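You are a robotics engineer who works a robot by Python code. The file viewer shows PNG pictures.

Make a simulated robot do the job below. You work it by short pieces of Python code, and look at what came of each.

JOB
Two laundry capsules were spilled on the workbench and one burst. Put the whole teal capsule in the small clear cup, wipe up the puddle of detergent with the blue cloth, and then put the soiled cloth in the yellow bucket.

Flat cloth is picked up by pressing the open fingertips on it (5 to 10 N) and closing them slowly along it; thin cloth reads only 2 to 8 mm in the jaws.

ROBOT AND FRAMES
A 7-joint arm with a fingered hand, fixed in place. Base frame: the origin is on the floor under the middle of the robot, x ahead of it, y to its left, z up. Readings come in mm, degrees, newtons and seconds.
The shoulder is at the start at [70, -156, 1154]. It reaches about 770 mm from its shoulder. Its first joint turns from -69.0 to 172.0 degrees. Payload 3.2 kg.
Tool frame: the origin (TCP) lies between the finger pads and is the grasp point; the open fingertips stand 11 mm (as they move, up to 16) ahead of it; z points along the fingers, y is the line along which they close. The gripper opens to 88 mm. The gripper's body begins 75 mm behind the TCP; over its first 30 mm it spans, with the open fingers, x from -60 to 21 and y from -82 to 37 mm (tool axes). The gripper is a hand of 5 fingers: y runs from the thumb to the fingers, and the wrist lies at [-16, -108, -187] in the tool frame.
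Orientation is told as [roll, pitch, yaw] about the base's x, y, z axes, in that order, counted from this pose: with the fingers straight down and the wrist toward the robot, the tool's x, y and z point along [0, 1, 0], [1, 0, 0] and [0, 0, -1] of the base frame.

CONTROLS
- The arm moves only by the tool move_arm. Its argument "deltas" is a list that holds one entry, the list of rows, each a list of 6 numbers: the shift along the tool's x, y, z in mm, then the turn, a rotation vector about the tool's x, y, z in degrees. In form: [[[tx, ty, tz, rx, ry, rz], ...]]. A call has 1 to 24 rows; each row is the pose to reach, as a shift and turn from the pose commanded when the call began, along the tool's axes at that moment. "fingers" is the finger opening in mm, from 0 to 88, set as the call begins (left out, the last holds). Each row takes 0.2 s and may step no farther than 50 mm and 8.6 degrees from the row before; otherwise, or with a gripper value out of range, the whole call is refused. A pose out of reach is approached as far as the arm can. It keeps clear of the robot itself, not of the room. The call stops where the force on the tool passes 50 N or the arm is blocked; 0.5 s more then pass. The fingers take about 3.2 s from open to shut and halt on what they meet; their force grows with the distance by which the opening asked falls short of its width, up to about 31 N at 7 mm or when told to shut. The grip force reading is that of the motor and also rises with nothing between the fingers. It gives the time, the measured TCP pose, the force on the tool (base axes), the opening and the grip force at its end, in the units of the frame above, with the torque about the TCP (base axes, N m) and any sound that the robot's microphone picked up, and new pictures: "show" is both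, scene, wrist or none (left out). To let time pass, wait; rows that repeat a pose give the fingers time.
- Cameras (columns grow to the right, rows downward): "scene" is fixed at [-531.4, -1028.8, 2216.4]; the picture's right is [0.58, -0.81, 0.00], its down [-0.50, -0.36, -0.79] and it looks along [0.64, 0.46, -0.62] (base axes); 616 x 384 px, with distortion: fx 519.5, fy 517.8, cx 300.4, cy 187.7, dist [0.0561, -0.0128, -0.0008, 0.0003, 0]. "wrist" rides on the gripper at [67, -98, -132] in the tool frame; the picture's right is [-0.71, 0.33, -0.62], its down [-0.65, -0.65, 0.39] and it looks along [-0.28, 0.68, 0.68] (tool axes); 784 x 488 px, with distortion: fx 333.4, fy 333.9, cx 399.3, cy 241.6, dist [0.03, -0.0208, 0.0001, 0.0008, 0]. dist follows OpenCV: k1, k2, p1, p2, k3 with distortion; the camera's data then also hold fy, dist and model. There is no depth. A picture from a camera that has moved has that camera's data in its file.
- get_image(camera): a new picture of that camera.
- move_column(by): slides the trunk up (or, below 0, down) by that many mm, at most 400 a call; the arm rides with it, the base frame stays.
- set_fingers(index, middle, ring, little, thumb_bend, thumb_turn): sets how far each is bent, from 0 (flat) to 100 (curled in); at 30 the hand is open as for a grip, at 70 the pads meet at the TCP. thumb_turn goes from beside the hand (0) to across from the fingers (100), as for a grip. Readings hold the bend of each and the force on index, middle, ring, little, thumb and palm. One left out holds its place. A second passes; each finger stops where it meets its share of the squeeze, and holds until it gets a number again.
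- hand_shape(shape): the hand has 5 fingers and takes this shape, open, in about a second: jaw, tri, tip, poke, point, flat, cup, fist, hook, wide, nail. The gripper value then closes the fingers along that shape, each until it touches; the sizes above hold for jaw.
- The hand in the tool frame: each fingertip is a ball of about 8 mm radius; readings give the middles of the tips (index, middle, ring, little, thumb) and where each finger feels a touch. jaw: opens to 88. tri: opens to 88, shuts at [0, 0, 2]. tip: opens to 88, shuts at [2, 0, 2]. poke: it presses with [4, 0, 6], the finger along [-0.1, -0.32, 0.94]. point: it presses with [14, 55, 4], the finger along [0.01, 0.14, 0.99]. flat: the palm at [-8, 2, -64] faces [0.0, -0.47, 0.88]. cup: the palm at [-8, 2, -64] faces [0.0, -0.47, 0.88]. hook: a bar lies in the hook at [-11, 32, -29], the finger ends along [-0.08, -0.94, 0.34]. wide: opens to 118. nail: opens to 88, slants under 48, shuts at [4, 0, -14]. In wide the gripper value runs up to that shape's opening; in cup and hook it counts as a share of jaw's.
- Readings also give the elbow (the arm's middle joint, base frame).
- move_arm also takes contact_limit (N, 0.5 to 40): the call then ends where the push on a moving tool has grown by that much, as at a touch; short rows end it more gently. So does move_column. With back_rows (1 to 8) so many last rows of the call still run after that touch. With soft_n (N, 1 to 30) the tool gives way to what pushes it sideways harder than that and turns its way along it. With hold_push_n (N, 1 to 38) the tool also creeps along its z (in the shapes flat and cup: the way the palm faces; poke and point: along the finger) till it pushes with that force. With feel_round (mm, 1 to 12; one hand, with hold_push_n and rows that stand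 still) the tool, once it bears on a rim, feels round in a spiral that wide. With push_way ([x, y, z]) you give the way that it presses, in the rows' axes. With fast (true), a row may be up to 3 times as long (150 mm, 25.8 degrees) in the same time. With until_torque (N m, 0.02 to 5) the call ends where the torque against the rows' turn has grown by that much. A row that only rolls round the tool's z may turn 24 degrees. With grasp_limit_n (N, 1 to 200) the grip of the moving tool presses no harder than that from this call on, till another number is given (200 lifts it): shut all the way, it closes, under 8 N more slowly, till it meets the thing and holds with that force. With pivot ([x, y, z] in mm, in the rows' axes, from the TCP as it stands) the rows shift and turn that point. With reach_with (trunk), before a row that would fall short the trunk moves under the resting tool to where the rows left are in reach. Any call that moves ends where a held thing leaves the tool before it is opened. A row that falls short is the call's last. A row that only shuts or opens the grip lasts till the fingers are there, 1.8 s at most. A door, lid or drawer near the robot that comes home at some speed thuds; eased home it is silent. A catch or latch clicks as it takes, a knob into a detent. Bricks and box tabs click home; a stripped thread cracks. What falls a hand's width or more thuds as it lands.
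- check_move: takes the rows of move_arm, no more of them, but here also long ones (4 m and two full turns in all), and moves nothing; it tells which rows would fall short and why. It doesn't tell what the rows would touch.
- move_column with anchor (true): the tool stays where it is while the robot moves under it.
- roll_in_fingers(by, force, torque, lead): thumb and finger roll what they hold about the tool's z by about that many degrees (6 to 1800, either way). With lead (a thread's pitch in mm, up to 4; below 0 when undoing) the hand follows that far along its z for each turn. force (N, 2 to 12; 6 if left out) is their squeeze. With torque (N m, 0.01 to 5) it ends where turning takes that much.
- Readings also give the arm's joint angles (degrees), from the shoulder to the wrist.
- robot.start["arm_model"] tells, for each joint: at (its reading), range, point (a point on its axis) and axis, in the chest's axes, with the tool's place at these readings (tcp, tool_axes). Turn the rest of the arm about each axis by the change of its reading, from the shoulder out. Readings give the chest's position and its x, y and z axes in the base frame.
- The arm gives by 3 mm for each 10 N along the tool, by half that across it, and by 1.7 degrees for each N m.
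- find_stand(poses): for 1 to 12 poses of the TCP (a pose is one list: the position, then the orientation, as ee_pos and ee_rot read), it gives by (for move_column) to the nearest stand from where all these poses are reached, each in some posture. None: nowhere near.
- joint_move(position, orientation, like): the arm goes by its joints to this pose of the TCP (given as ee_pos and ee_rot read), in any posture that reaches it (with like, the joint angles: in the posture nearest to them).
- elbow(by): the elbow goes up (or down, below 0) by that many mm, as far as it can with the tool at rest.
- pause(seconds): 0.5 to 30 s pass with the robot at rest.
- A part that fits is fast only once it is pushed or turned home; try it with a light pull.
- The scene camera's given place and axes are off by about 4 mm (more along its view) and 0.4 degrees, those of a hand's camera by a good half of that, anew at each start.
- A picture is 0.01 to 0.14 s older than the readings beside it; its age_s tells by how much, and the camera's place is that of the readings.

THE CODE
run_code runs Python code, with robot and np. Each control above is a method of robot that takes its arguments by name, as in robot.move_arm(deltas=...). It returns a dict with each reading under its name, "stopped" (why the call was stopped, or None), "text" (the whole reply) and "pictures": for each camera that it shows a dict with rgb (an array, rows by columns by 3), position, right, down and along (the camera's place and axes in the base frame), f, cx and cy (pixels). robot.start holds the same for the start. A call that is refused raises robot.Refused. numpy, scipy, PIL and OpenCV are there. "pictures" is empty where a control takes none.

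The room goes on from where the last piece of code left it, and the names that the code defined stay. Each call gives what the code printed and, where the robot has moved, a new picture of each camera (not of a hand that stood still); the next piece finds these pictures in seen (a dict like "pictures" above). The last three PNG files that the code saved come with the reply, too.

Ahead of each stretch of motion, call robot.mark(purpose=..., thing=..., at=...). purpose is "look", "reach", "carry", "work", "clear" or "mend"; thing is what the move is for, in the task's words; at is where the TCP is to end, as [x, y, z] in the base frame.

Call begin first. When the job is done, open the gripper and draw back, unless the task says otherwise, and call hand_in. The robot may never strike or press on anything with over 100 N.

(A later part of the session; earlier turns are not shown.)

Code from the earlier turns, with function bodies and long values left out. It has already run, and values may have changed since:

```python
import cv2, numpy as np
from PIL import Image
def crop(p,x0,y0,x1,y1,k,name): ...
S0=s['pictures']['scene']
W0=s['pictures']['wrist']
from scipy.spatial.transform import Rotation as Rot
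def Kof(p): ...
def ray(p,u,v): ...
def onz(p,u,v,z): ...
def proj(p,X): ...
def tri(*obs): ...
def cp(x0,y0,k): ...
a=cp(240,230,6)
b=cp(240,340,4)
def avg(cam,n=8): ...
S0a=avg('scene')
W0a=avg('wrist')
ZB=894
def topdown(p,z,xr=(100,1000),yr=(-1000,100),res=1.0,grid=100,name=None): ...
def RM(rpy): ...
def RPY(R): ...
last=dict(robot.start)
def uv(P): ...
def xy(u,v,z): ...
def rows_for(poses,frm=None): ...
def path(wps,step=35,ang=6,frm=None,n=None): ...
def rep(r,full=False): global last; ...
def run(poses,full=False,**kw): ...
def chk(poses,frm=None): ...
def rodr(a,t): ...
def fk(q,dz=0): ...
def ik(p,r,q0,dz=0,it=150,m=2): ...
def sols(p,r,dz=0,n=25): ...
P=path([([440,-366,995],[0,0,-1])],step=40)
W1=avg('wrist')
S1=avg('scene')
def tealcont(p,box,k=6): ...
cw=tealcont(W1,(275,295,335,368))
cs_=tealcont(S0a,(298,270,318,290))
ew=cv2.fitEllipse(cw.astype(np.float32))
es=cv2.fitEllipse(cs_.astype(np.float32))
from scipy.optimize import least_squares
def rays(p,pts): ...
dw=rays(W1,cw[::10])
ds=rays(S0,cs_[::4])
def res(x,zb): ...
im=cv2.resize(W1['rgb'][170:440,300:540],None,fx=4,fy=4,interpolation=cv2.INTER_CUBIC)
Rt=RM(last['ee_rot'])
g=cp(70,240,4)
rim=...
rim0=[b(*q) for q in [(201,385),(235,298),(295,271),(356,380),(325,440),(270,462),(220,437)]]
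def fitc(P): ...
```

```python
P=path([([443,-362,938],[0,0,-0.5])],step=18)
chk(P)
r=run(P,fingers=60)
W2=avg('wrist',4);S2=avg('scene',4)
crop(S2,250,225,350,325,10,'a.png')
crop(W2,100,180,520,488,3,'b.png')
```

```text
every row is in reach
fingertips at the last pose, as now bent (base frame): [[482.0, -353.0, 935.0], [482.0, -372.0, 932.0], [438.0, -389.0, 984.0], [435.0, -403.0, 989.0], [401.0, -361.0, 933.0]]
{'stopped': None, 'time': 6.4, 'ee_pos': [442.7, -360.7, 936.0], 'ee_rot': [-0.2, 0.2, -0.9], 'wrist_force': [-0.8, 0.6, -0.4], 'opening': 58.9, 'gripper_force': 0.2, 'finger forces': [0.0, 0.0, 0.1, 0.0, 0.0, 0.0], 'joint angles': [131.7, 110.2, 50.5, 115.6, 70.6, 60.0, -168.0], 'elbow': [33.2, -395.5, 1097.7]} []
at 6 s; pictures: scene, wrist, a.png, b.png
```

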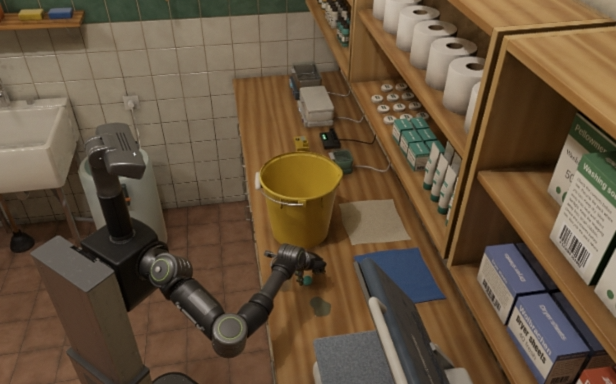

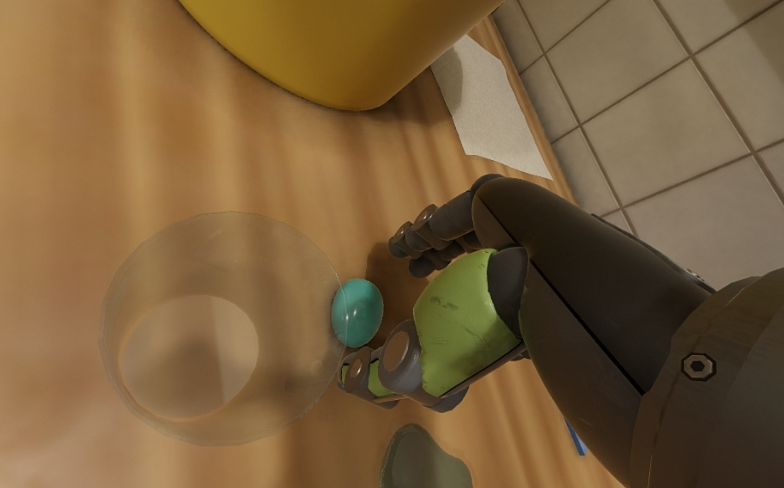

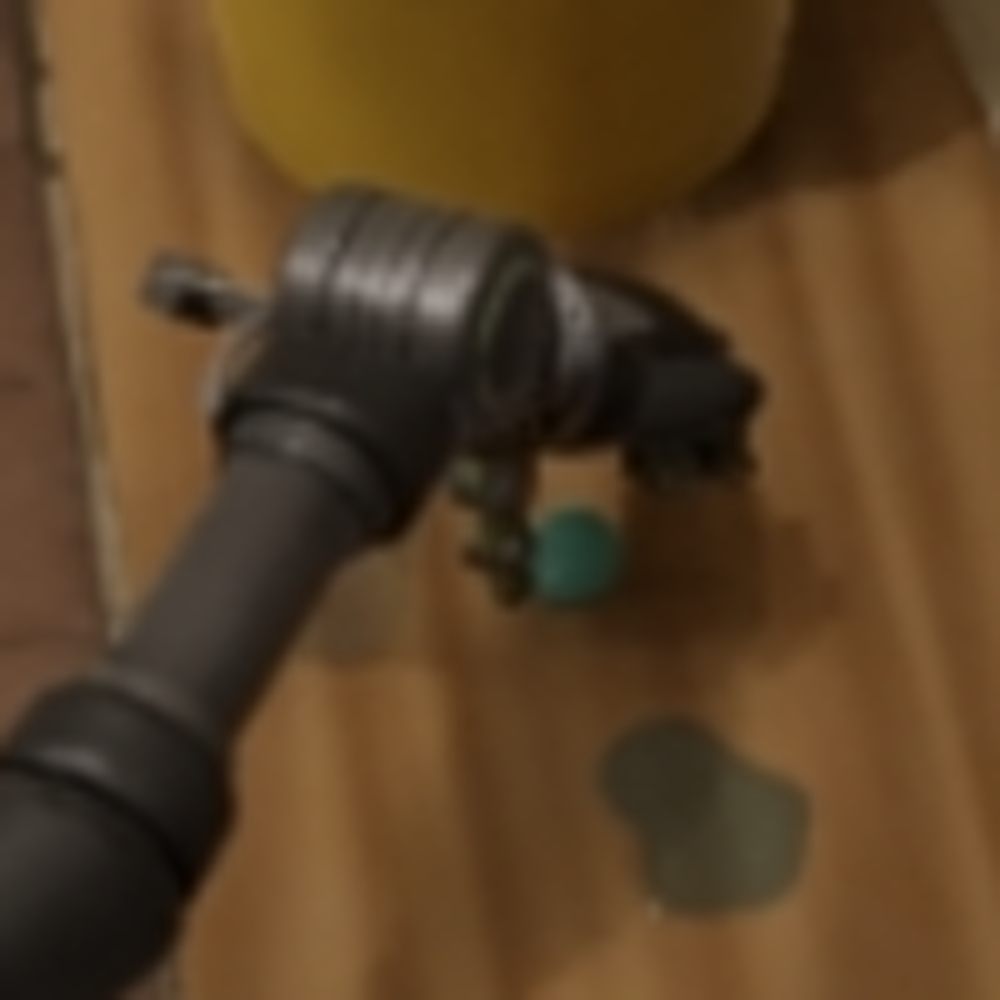

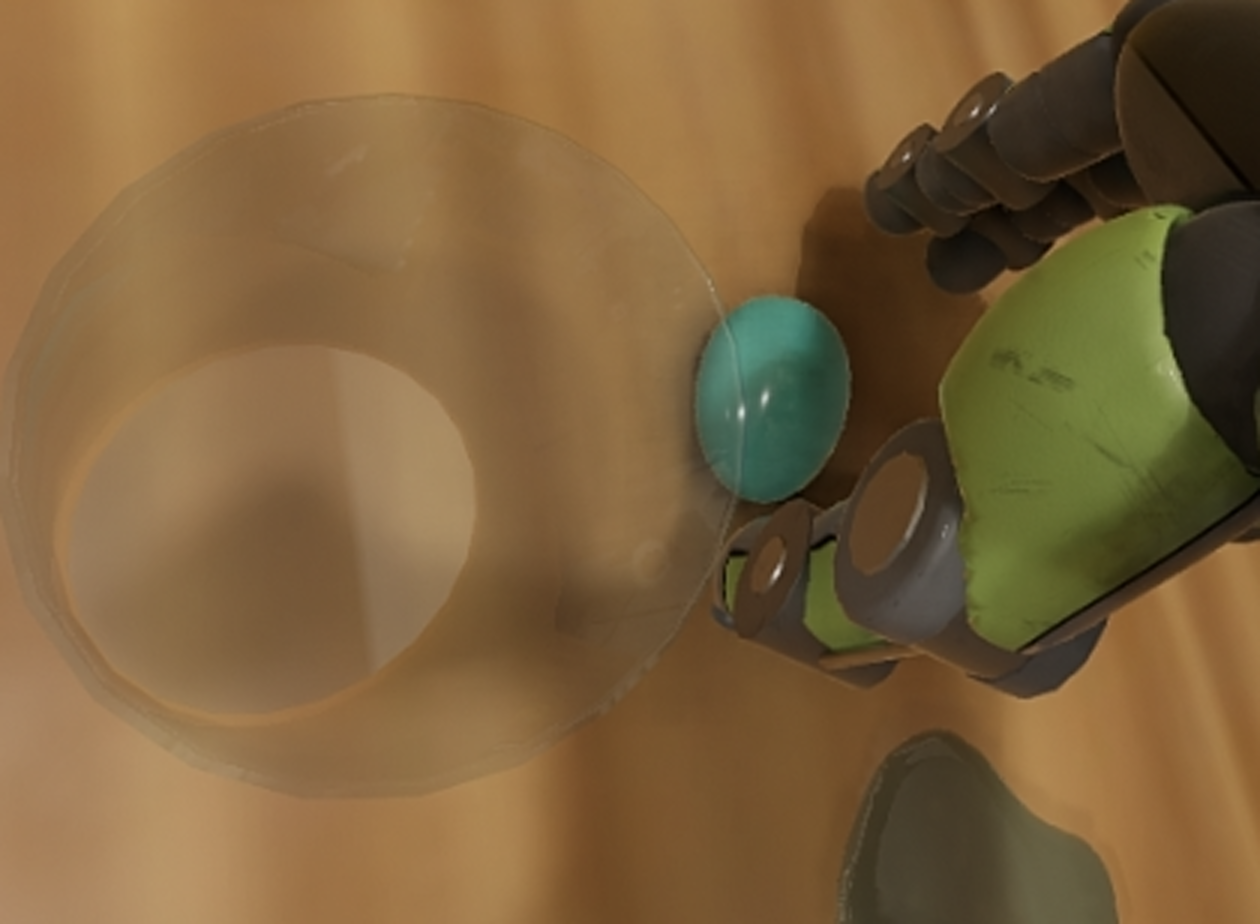

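```python
h=cp(100,180,3)
cw2=tealcont(W2,(322,270,388,349));ew2=cv2.fitEllipse(cw2.astype(np.float32));print(ew2)
print(W2['position'],tri((W1,*ew[0]),(W2,*ew2[0])))
for z in (903,907,911,915): print(z,onz(W1,*ew[0],z),onz(W2,*ew2[0],z))
rim2=[h(*q) for q in [(2,470),(50,285),(200,135),(390,94),(570,145),(700,270),(744,430),(690,620),(540,750),(360,798),(170,755),(50,640)]]
for z in (955,960,965,970):
    print(z,fitc(np.array([onz(W1,*q,z) for q in rim])),fitc(np.array([onz(W2,*q,z) for q in rim2])))
print('beige',tri((W1,425,181),(W2,466,154)))
print('cloth',tri((W1,518,450),(W2,582,456),(W0,*b(760,476))))
# bench height from puddle outline match W0 vs W1/W2
for z in (888,892,896,900,904):
    ims=[topdown(p,z,xr=(375,430),yr=(-480,-400),res=.5,grid=0).astype(np.float32) for p in (W0a,W1,W2)]
    ms=[((i[...,0]-i[...,1])/(i[...,0]+i[...,1]+1)<.09)&(i.sum(2)>30) for i in ims]
    o=[]
    for m in ms:
        col=m[:,55:70].mean(1);top=430-.5*np.where(col[25:]>.5)[0][0]-12.5
        row=m[65:80].mean(0);lf=-400-.5*np.where(row>.5)[0][0];o.append((top,lf))
    print(z,o)
```

```text
((356.6033630371094, 311.9875183105469), (50.6766471862793, 69.5963363647461), 7.693325042724609)
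[ 346.5 -291.8 1067.9] (array([ 446.3, -360.2,  897.7]), [0.2, 0.2])
903 [ 444.1 -358.6  903. ] [ 443.  -358.2  903. ]
907 [ 442.3 -357.5  907. ] [ 440.7 -356.6  907. ]
911 [ 440.6 -356.4  911. ] [ 438.4 -355.   911. ]
915 [ 438.8 -355.3  915. ] [ 436.  -353.4  915. ]
955 [ 388.1 -304.1   34.9] [ 388.5 -304.3   36.4]
960 [ 386.8 -303.9   33.9] [ 386.7 -303.7   34.8]
965 [ 385.6 -303.7   32.9] [ 384.8 -303.2   33.2]
970 [ 384.4 -303.4   31.9] [ 383.  -302.6   31.6]
beige (array([ 690.7, -392.8,  896.5]), [0.2, 0.2])
cloth (array([ 469.6, -600.8,  902. ]), [1.2, 1.9, 2.7])
888 [(np.float64(413.0), np.float64(-418.0)), (np.float64(401.5), np.float64(-419.0)), (np.float64(410.5), np.float64(-420.0))]
892 [(np.float64(412.5), np.float64(-415.5)), (np.float64(412.5), np.float64(-417.0)), (np.float64(410.5), np.float64(-417.0))]
896 [(np.float64(412.0), np.float64(-413.5)), (np.float64(411.5), np.float64(-415.0)), (np.float64(409.0), np.float64(-414.5))]
900 [(np.float64(411.5), np.float64(-411.0)), (np.float64(410.5), np.float64(-413.0)), (np.float64(408.0), np.float64(-411.5))]
904 [(np.float64(410.5), np.float64(-409.0)), (np.float64(409.5), np.float64(-411.0)), (np.float64(407.5), np.float64(-409.0))]
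at 6 s; pictures: none, as the robot has not moved
```

```python
P=[([443,-360.7,z],[-0.2,0.2,-0.7]) for z in (931,926,921,917,914,912,910,908.5,907,906)]
r=run(P,True,contact_limit=2.5)
W3=avg('wrist',4)
crop(W3,100,150,520,488,3,'b.png')
```

```text
time: 8.7
ee_pos: [441.9, -361.0, 911.3]
ee_rot: [-0.2, 0.2, -0.4]
wrist_force: [-0.8, -0.5, 0.7]
ft_torque: [0.02, 0.0, 0.0]
opening: 59.2
gripper_force: 0.1
shape: tri
bend: [43.0, 43.0, 95.0, 96.0, 43.0, 99.0]
finger forces: [0.0, 0.1, 0.1, 0.0, 0.1, 0.1]
fingertips: [[8.4, 35.7, 1.8], [-9.8, 38.5, 3.9], [-28.3, -4.1, -47.8], [-42.4, -7.5, -52.9], [-0.8, -37.2, 3.6]]
joint angles: [130.3, 110.2, 47.5, 114.9, 69.2, 55.8, -168.1]
elbow: [33.3, -396.4, 1096.5]
joints allow a turn about the tool's z of: [340.0, 0.0]
trunk travel left (down, up): [-780.0, 60.0]
chest position: [-0.0, -1.6, 1154.8]
chest axes: [[1.0, 0.0, 0.0], [0.0, 1.0, 0.0019], [0.0, -0.0019, 1.0]]
stopped in row 9: the force on the tool changed by as much as was asked; the commanded pose now lies on the row's line, as far along as the tool got
at 9 s; pictures: scene, wrist, b.png
```

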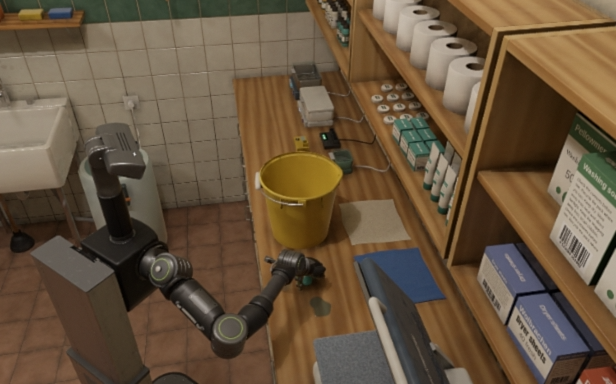

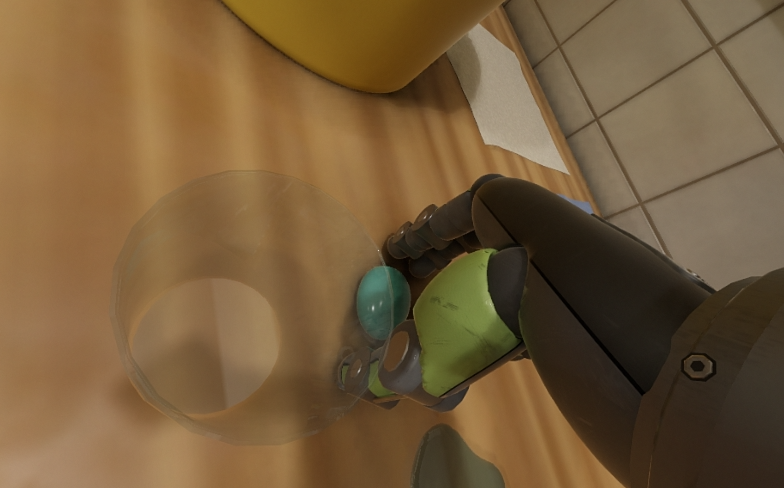

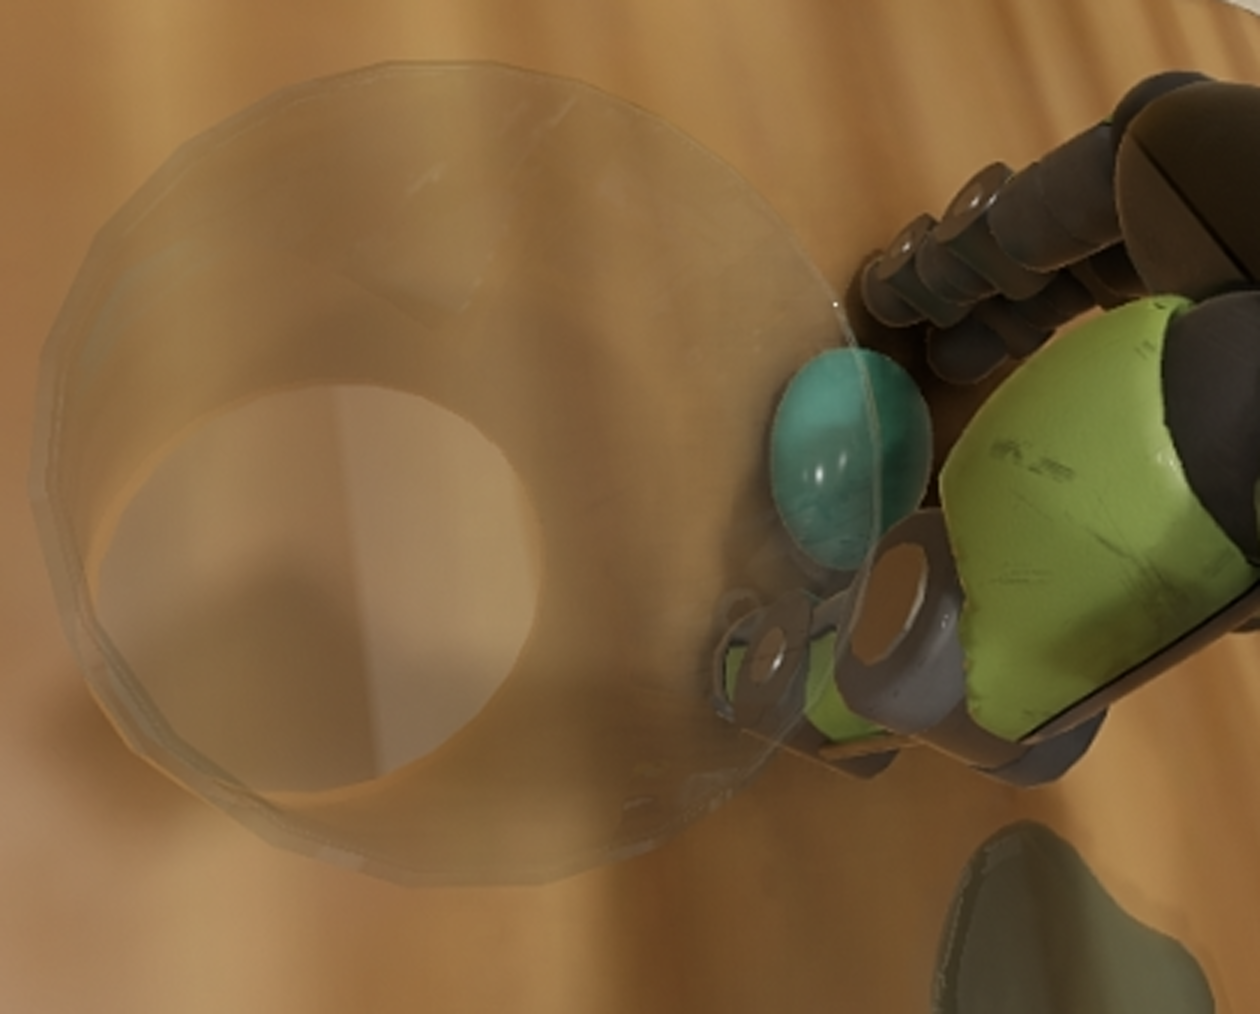

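```python
ZB=899
h3=cp(100,150,3)
pts=np.array([h3(*q) for q in [(770,450),(785,385),(815,355),(850,348),(895,360),(925,400),(932,440),(925,490),(850,569),(815,560),(783,515)]],np.float32)
e3=cv2.fitEllipse(pts);print(e3)
print(tri((W1,*ew[0]),(W2,*ew2[0]),(W3,*e3[0])))
Rt=RM(last['ee_rot'])
for z in (905,908,911):
    X=onz(W3,e3[0][0]+2.5,e3[0][1]+2.5,z);print(z,X,Rt.T@(X-last['ee_pos']))
rim3=[h3(*q) for q in [(28,490),(40,350),(95,235),(190,138),(385,62),(490,62),(680,125),(835,305),(882,480),(840,670),(760,780),(560,882),(410,885),(160,770)]]
for z in (960,963,966,969): print(z,fitc(np.array([onz(W3,*q,z) for q in rim3])),fitc(np.array([onz(W1,*q,z) for q in rim])))
im=cv2.resize(W3['rgb'][190:420,310:500],None,fx=5,fy=5,interpolation=cv2.INTER_CUBIC)
im=(255*(im/255.)**.7).astype(np.uint8)
for t in [last['fingertips'][i] for i in (0,1,4)]+[[-.7,0,1]]:
    X=np.array(last['ee_pos'])+Rt@t;u,v=proj(W3,X)[0];rad=8*333/((X-W3['position'])@W3['along'])
    cv2.circle(im,(int((u-310+.5)*5),int((v-190+.5)*5)),int(rad*5),(255,0,0),1)
Image.fromarray(im).save('a.png')
```

```text
((383.1894226074219, 301.54559326171875), (54.365478515625, 74.9415054321289), 1.9835619926452637)
(array([ 446.1, -359.9,  898.3]), [0.1, 0.4, 0.3])
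905 [ 441.4 -358.5  905. ] [ 2.5 -0.5  6.3]
908 [ 439.4 -357.   908. ] [ 4.  -2.6  3.3]
911 [ 437.3 -355.6  911. ] [ 5.4 -4.7  0.3]
960 [ 387.2 -303.    36.2] [ 386.8 -303.9   33.9]
963 [ 385.7 -302.6   35. ] [ 386.1 -303.7   33.3]
966 [ 384.2 -302.1   33.7] [ 385.3 -303.6   32.7]
969 [ 382.7 -301.7   32.4] [ 384.6 -303.5   32.1]
at 9 s; pictures: a.png
```

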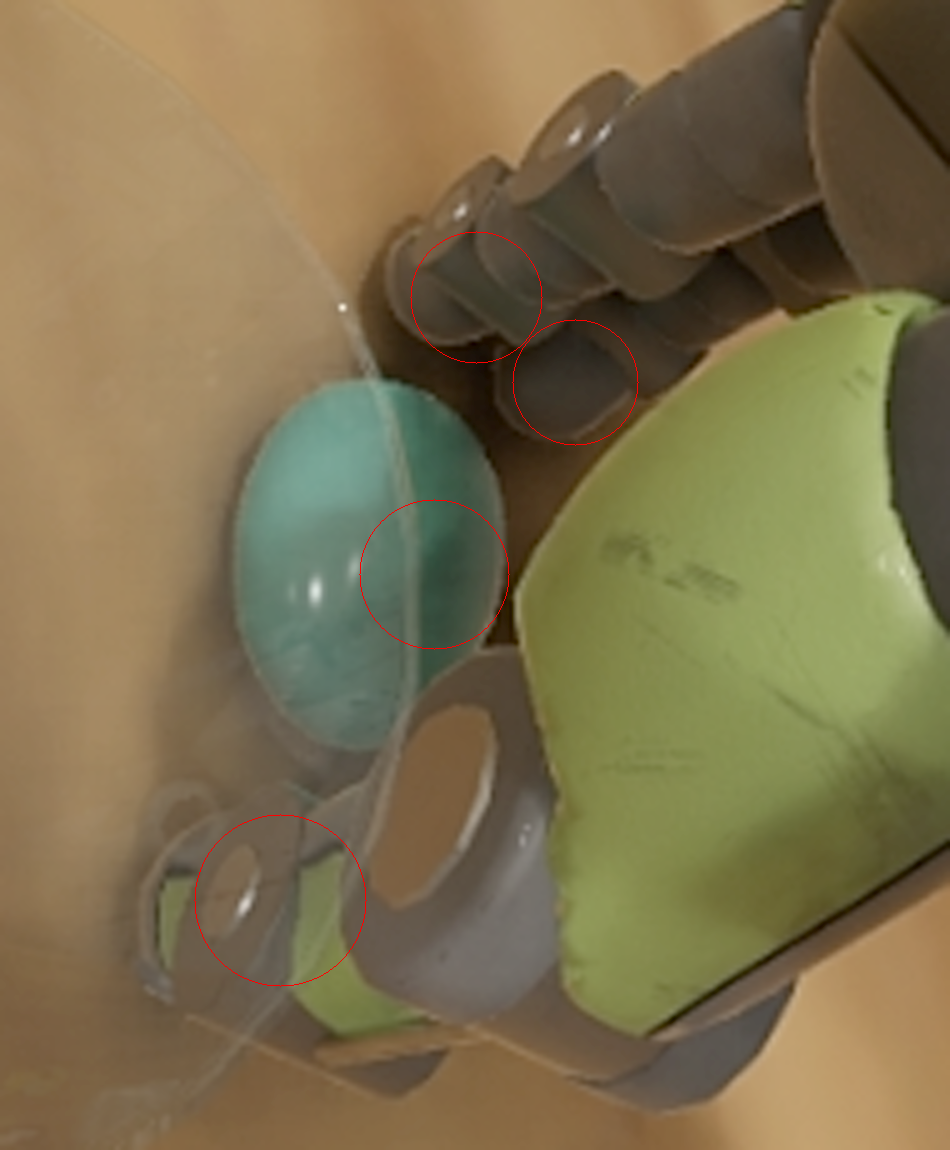

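```python
r=rep(robot.move_arm(deltas=[[[2.0,0,-0.6,0,0,0]]*8],fingers=0,grasp_limit_n=3.5),True)
W4=avg('wrist',4)
crop(W4,280,190,520,420,4,'b.png')
```

```text
time: 10.7
ee_pos: [441.2, -358.1, 912.9]
ee_rot: [-0.2, 0.2, -0.4]
wrist_force: [-0.3, 0.7, 0.3]
mean force: [0.13, 0.08, 0.2]
ft_torque: [0.01, 0.02, -0.03]
opening: 25.0
gripper_force: 3.4
shape: tri
bend: [64.0, 61.0, 97.0, 98.0, 57.0, 100.0]
finger forces: [0.1, 0.2, 0.0, 0.0, 0.7, 0.1]
fingertips: [[9.5, 15.5, 1.5], [-10.2, 17.6, 3.2], [-27.6, -4.6, -50.1], [-41.3, -7.0, -54.6], [0.5, -20.3, 2.3]]
touch: [-, [-9.4, 12.5, -1.3], -, -, [-1.7, -15.0, 4.2]]
joint angles: [130.3, 110.2, 47.6, 115.2, 69.0, 55.9, -167.7]
elbow: [33.3, -396.4, 1096.5]
joints allow a turn about the tool's z of: [340.0, 0.0]
trunk travel left (down, up): [-780.0, 60.0]
chest position: [0.1, -1.6, 1154.9]
chest axes: [[1.0, 0.0, -0.0001], [0.0, 1.0, 0.0019], [0.0001, -0.0019, 1.0]]
at 11 s; pictures: scene, wrist, b.png
```

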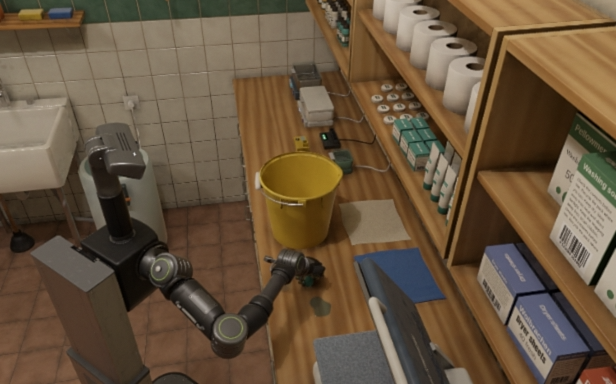

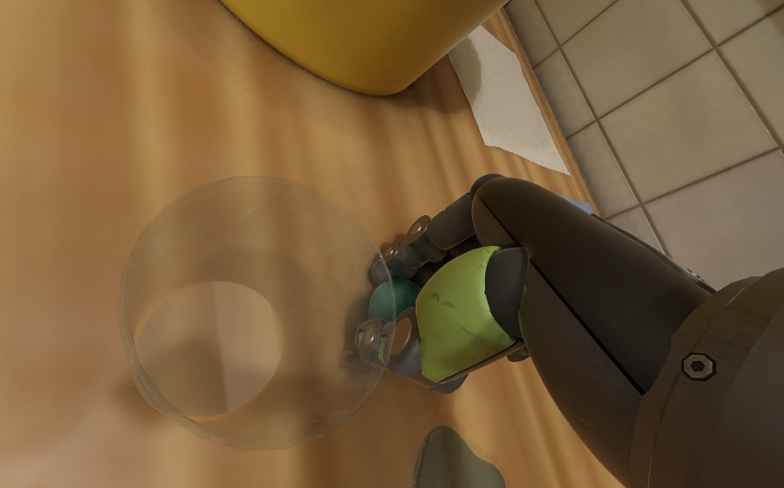

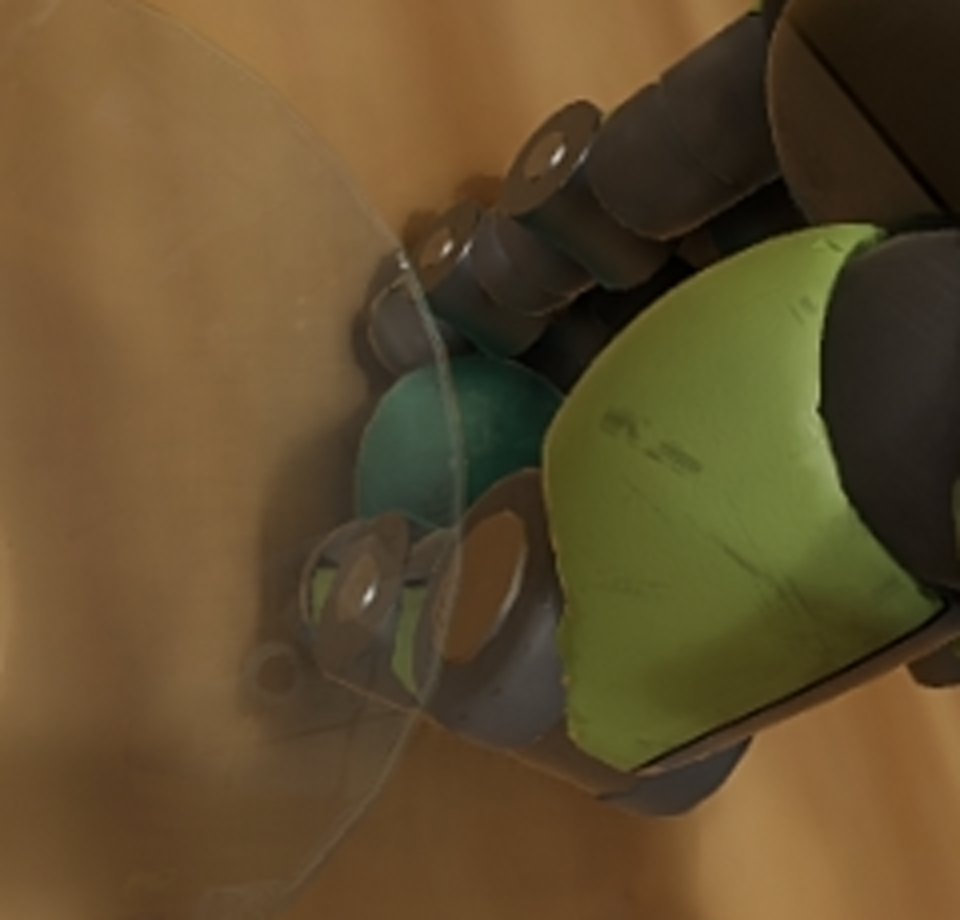

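```python
r=rep(robot.pause(seconds=0.5),True)
W4=avg('wrist',4)
im=cv2.resize(W4['rgb'][220:400,320:480],None,fx=6,fy=6,interpolation=cv2.INTER_CUBIC)
Image.fromarray((255*(im/255.)**.6).astype(np.uint8)).save('a.png')
```

```text
time: 11.2
ee_pos: [441.1, -357.9, 913.2]
ee_rot: [-0.2, 0.2, -0.4]
wrist_force: [-0.1, -0.4, 0.3]
mean force: [-0.01, -0.26, 0.44]
ft_torque: [-0.04, -0.01, -0.01]
opening: 20.0
gripper_force: 2.9
shape: tri
bend: [64.0, 62.0, 99.0, 99.0, 59.0, 100.0]
finger forces: [0.8, 0.3, 0.0, 0.0, 1.0, 0.1]
fingertips: [[10.1, 13.9, 2.3], [-9.4, 16.4, 3.1], [-27.7, -3.2, -51.9], [-42.8, -7.1, -56.6], [0.5, -20.3, 2.3]]
touch: [[6.6, 9.3, -1.7], -, -, -, [-2.0, -13.4, 4.7]]
joint angles: [130.3, 110.2, 47.6, 115.2, 69.1, 56.0, -167.7]
elbow: [33.3, -396.4, 1096.5]
trunk travel left (down, up): [-780.0, 60.0]
chest position: [-0.0, -1.5, 1154.9]
chest axes: [[1.0, 0.0, 0.0], [0.0, 1.0, 0.0018], [0.0, -0.0018, 1.0]]
at 11 s; pictures: scene, wrist, a.png
```

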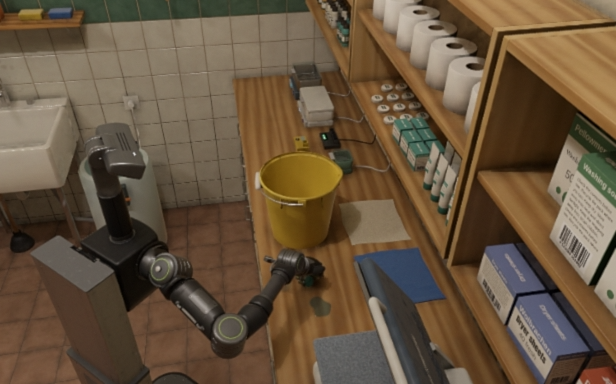

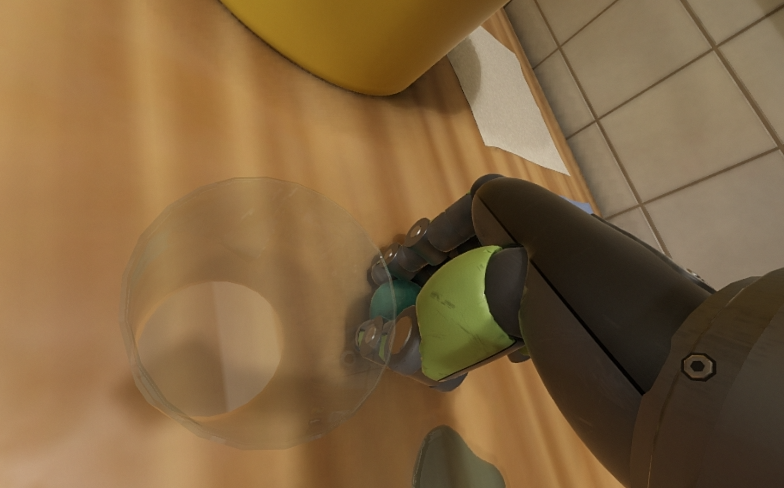

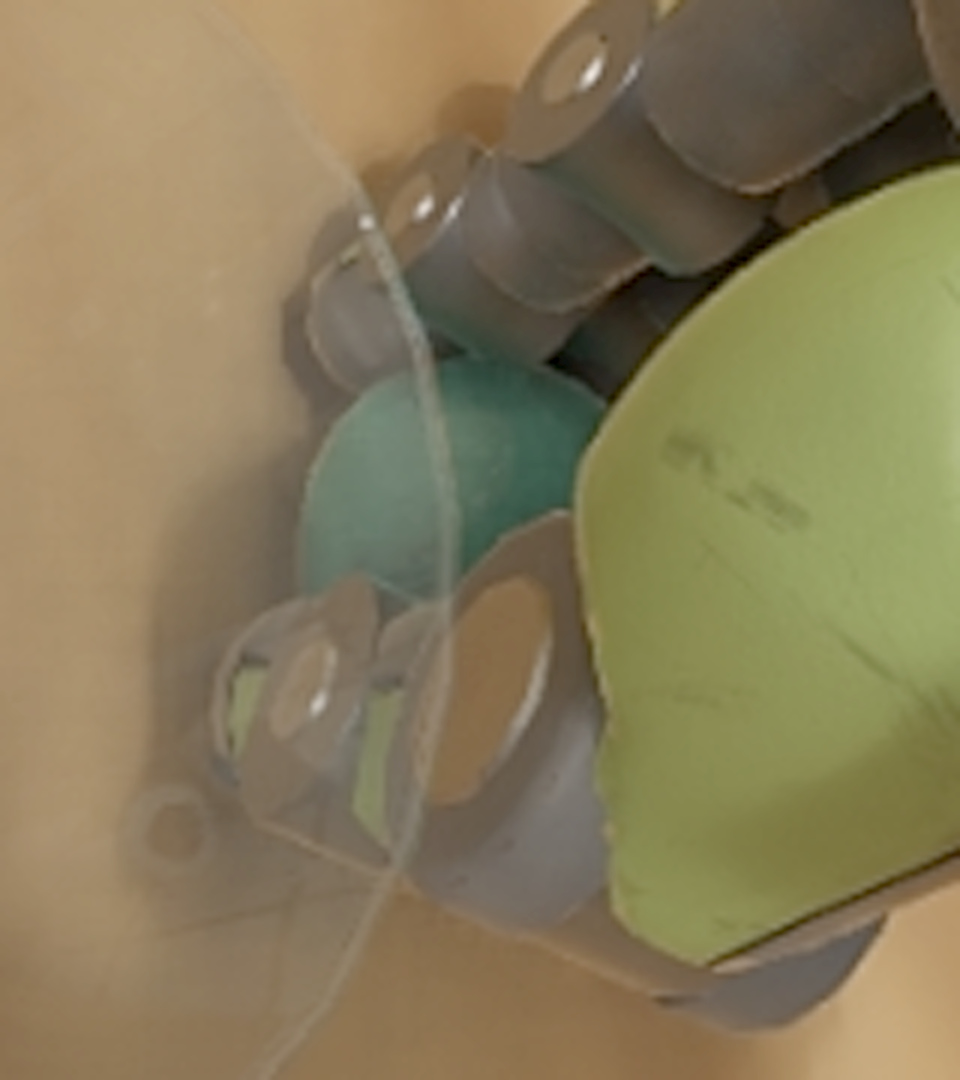

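```python
robot.mark(purpose='carry',thing='whole teal capsule',at=[387,-304,970])
p0=np.array(last['ee_pos']);r0=last['ee_rot']
P=[(p0+[0,-0.5,3],r0),(p0+[0,-1,9],r0),(p0+[0,-2,18],[0,0,-.6]),(p0+[0,-2,30],[0,0,-.8]),(p0+[0,-2,44],[0,0,-1]),(p0+[0,-2,58],[0,0,-1.2]),
   ([439,-357,984],[0,0,-1.5]),([433,-351,994],[0,0,-2]),([423,-341,999],[0,0,-2]),([411,-329,1000],[0,0,-2]),([399,-316,999],[0,0,-2]),([391,-308,997],[0,0,-2]),([388,-304.5,995],[0,0,-2])]
chk(P)
r=run(P,True,grasp_limit_n=4.5)
W5=avg('wrist',4);S5=avg('scene',4)
im=cv2.resize(W5['rgb'][200:440,260:500],None,fx=5,fy=5,interpolation=cv2.INTER_CUBIC)
Image.fromarray((255*(im/255.)**.8).astype(np.uint8)).save('a.png')
crop(S5,240,215,340,315,10,'b.png')
```

```text
every row is in reach
fingertips at the last pose, as now bent (base frame): [[404.0, -296.0, 993.0], [405.0, -317.0, 992.0], [385.0, -334.0, 1047.0], [381.0, -348.0, 1051.0], [368.0, -305.0, 993.0]]
time: 12.7
ee_pos: [442.5, -361.0, 957.5]
ee_rot: [0.2, 0.1, -1.1]
wrist_force: [-0.2, 1.1, -0.7]
ft_torque: [0.0, -0.02, 0.01]
opening: 15.7
gripper_force: 0.1
shape: tri
bend: [69.0, 67.0, 95.0, 97.0, 62.0, 100.0]
finger forces: [0.1, 0.0, 0.1, 0.0, 0.0, 0.0]
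fingertips: [[9.8, 10.9, 0.9], [-9.3, 12.0, 3.0], [-27.1, -3.7, -47.2], [-41.8, -6.8, -53.0], [0.1, -16.7, 2.1]]
joint angles: [132.5, 109.8, 53.6, 116.1, 72.6, 63.3, -168.0]
elbow: [34.1, -397.7, 1097.7]
joints allow a turn about the tool's z of: [340.0, 0.0]
trunk travel left (down, up): [-780.0, 60.0]
chest position: [0.1, -1.4, 1154.9]
chest axes: [[1.0, 0.0, -0.0001], [0.0, 1.0, 0.0017], [0.0001, -0.0017, 1.0]]
stopped in row 6: the held thing left the tool; the commanded pose is now the measured one
at 14 s; pictures: scene, wrist, a.png, b.png
```

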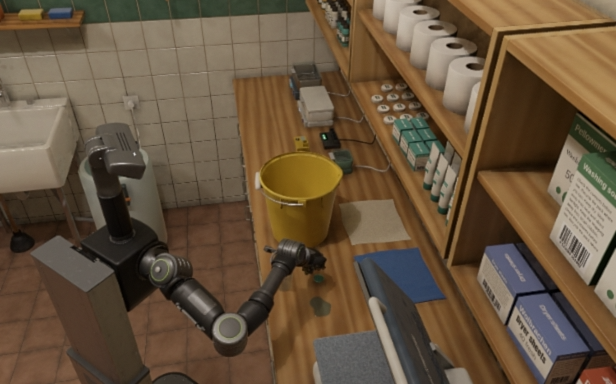

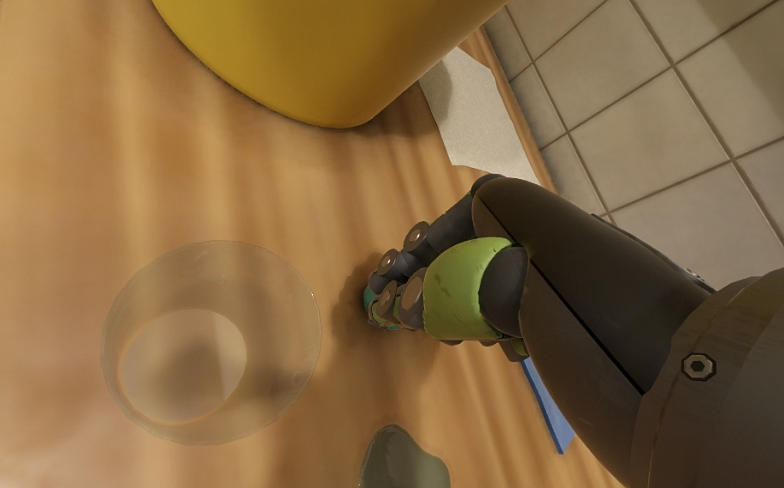

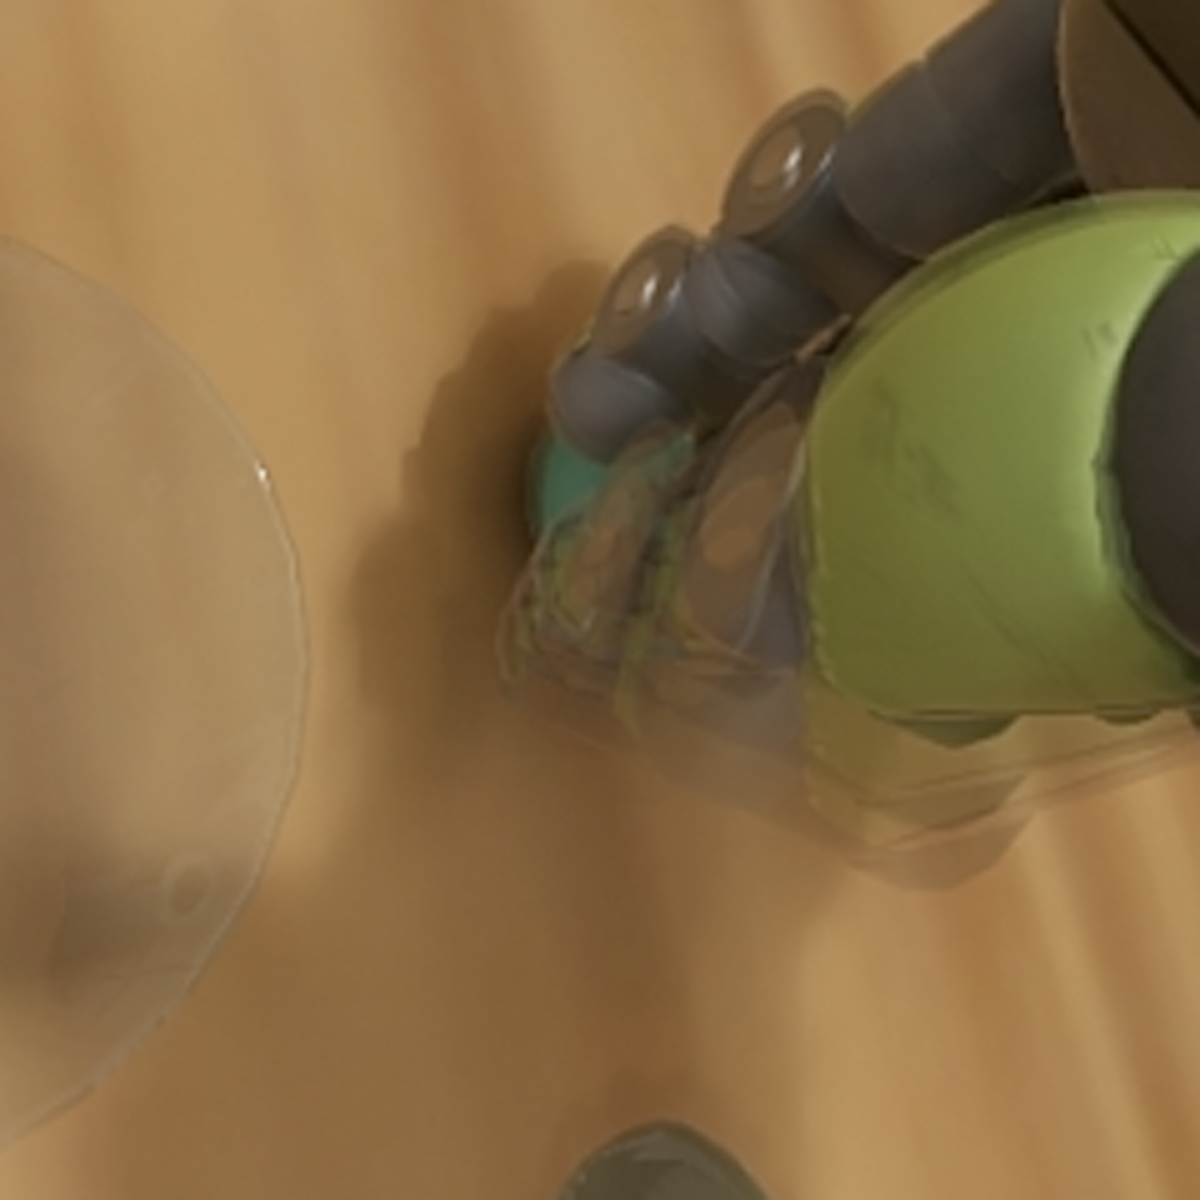

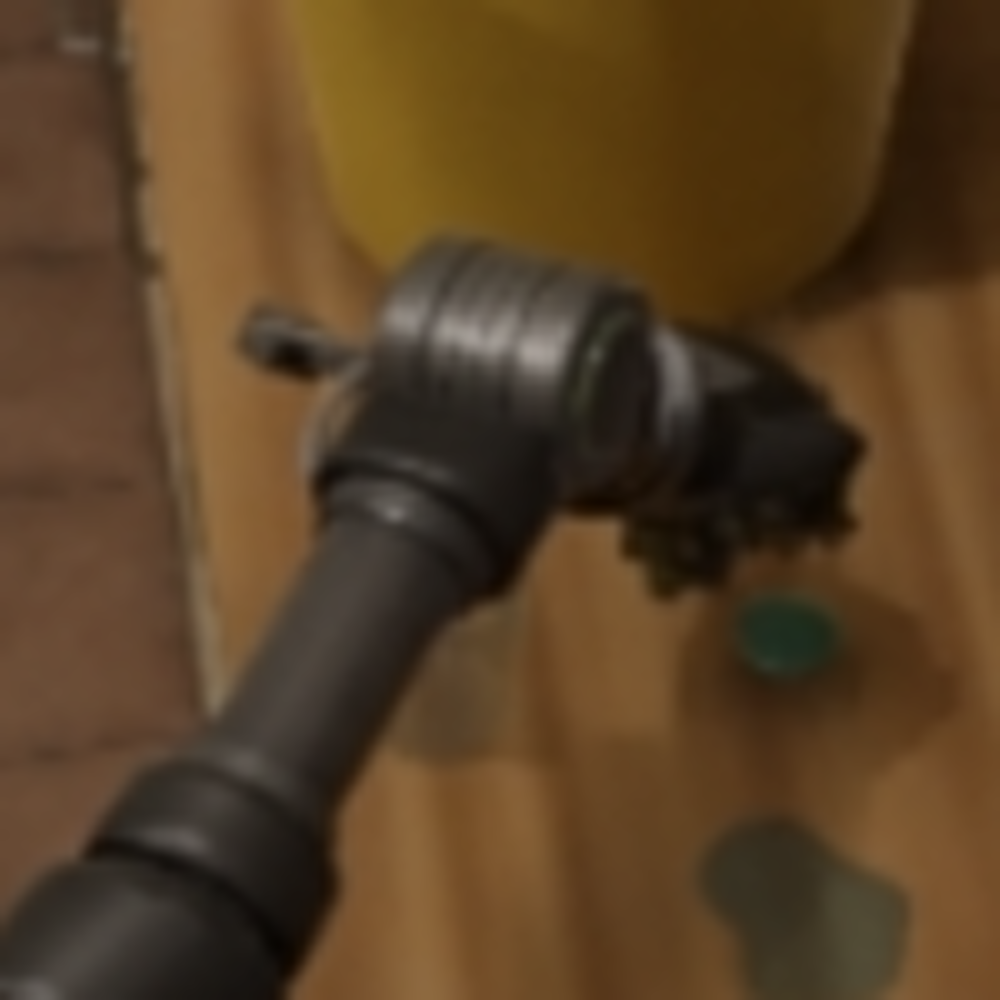

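```python
S5=avg('scene',12);W5=avg('wrist',4)
im=cv2.resize(S5['rgb'][262:296,300:336],None,fx=25,fy=25,interpolation=cv2.INTER_CUBIC)
Image.fromarray((255*(im/255.)**.6).astype(np.uint8)).save('a.png')
c5=tealcont(S5,(309,272,330,288));e5=cv2.fitEllipse(c5.astype(np.float32));print(e5)
for z in (900,906): print(onz(S5,*e5[0],z),'first place',onz(S0,*es[0],z))
for yaw in (0,3,6,-30,-60):
    print(yaw,robot.check_move(deltas=[rows_for([([468,-388,955],[0,0,yaw]),([468,-388,910],[0,0,yaw])])])['text'].split('\n')[0])
```

```text
((318.17266845703125, 278.1376647949219), (7.04286527633667, 8.758174896240234), 94.20430755615234)
[ 473.8 -387.   900. ] first place [ 444.8 -359.9  900. ]
[ 469.2 -389.9  906. ] first place [ 440.4 -363.   906. ]
0 every row is in reach
3 would fall short: row 1, 2 (row 1: joint 7 at its end (1 is at the shoulder); short by 19.0 mm and 2.0 degrees; another posture of the arm reaches the last pose; with reach_with the robot looks for a place from which the rows are in reach)
6 would fall short: row 1, 2 (row 1: joint 7 at its end (1 is at the shoulder); short by 23.0 mm and 4.0 degrees; another posture of the arm reaches the last pose; with reach_with the robot looks for a place from which the rows are in reach)
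-30 every row is in reach
-60 every row is in reach
at 14 s; pictures: scene, wrist, a.png
```

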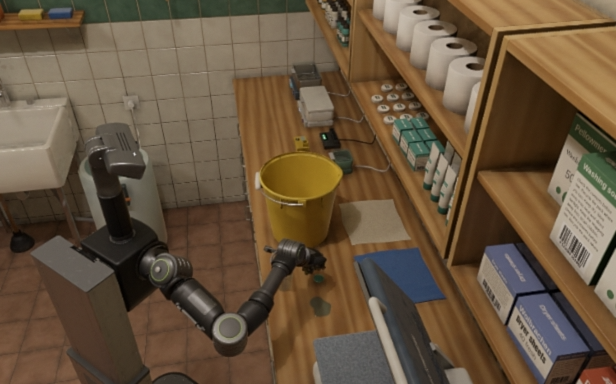

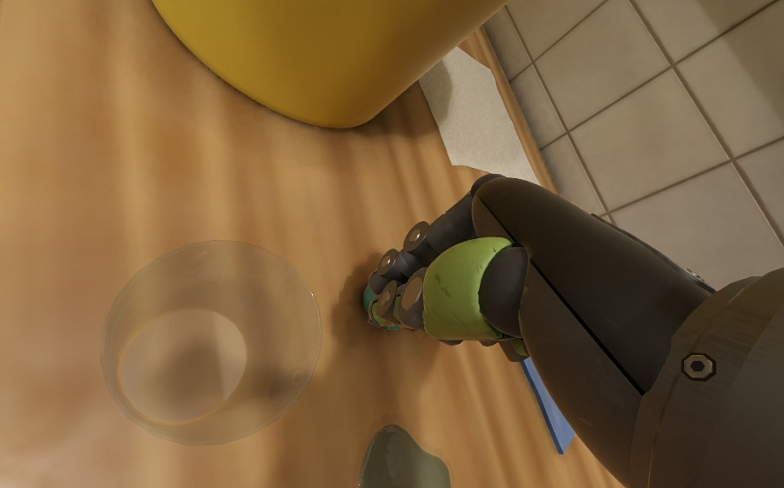

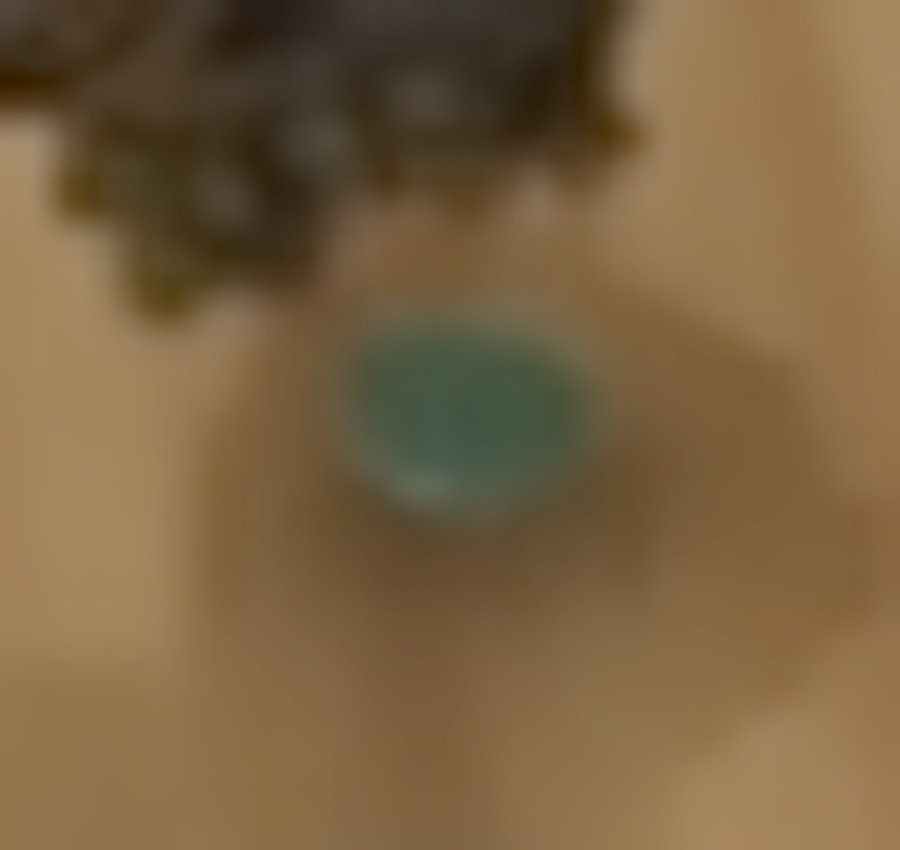

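```python
robot.mark(purpose='mend',thing='whole teal capsule',at=[470,-386,911])
r=rep(robot.hand_shape(shape='jaw'),True)
W6=avg('wrist',6)
c6=tealcont(W6,(345,260,425,335));e6=cv2.fitEllipse(c6.astype(np.float32));print(e6)
im=cv2.resize(W6['rgb'][190:440,300:500],None,fx=5,fy=5,interpolation=cv2.INTER_CUBIC)
im=(255*(im/255.)**.7).astype(np.uint8)
for q in c6[::15]: cv2.circle(im,(int((q[0]-300+.5)*5),int((q[1]-190+.5)*5)),1,(255,255,0),-1)
Rt=RM(last['ee_rot'])
for t in last['fingertips']:
    X=np.array(last['ee_pos'])+Rt@t;u,v=proj(W6,X)[0];rad=8*333/((X-W6['position'])@W6['along'])
    cv2.circle(im,(int((u-300+.5)*5),int((v-190+.5)*5)),int(rad*5),(255,0,0),1)
Image.fromarray(im).save('a.png')
def sil(p,D,c,abc,th):
    M=np.diag(1/np.array(abc))@Rot.from_euler('z',-th,degrees=True).as_matrix()
    o=M@(p['position']-np.array(c));d=D@M.T;d/=np.linalg.norm(d,axis=1)[:,None]
    return (np.linalg.norm(np.cross(o,d),axis=1)-1)*16
d6=rays(W6,c6[::10]);d2=rays(W2,cw2[::10])
for zc in (903,907,911):
    f=least_squares(lambda x:np.r_[sil(W1,dw,[x[0],x[1],zc],x[7:10],x[2]),sil(W2,d2,[x[3],x[4],zc],x[7:10],x[2]),sil(W6,d6,[x[5],x[6],zc],x[7:10],x[10])],[443,-358,15,441,-357,468,-385,20,16,12,-60])
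    print(zc,f.x,np.std(f.fun))
```

```text
time: 15.1
ee_pos: [442.3, -361.4, 956.6]
ee_rot: [0.3, 0.1, -1.1]
wrist_force: [-0.2, -0.3, 0.3]
ft_torque: [-0.01, -0.02, -0.02]
opening: 87.6
gripper_force: 0.0
shape: jaw
bend: [36.0, 32.0, 39.0, 43.0, 30.0, 98.0]
finger forces: [0.0, 0.0, 0.1, 0.0, 0.0, 0.0]
fingertips: [[9.1, 45.5, 0.2], [-9.9, 50.0, 3.7], [-28.6, 41.3, 2.2], [-45.5, 38.3, -16.2], [0.7, -49.2, 3.9]]
joint angles: [132.5, 109.8, 53.5, 116.0, 72.6, 63.2, -168.0]
elbow: [34.1, -397.7, 1097.7]
trunk travel left (down, up): [-780.0, 60.0]
chest position: [0.1, -1.6, 1154.9]
chest axes: [[1.0, 0.0, -0.0001], [0.0, 1.0, 0.0019], [0.0001, -0.0019, 1.0]]
((384.76873779296875, 302.81597900390625), (42.3889274597168, 46.69727325439453), 117.45987701416016)
903 [ 445.2 -358.8    9.7  444.4 -358.4  476.  -382.3   20.7   16.1   -7.6  -47. ] 1.028209586615181
907 [ 443.5 -357.7    8.9  442.1 -356.8  473.3 -380.3   20.3   15.8   -6.7  -46.8] 1.0272885418596542
911 [ 441.7 -356.6    8.1  439.7 -355.2  470.5 -378.4   20.    15.5   -5.8  -46.7] 1.027872094845271
at 15 s; pictures: scene, wrist, a.png
```

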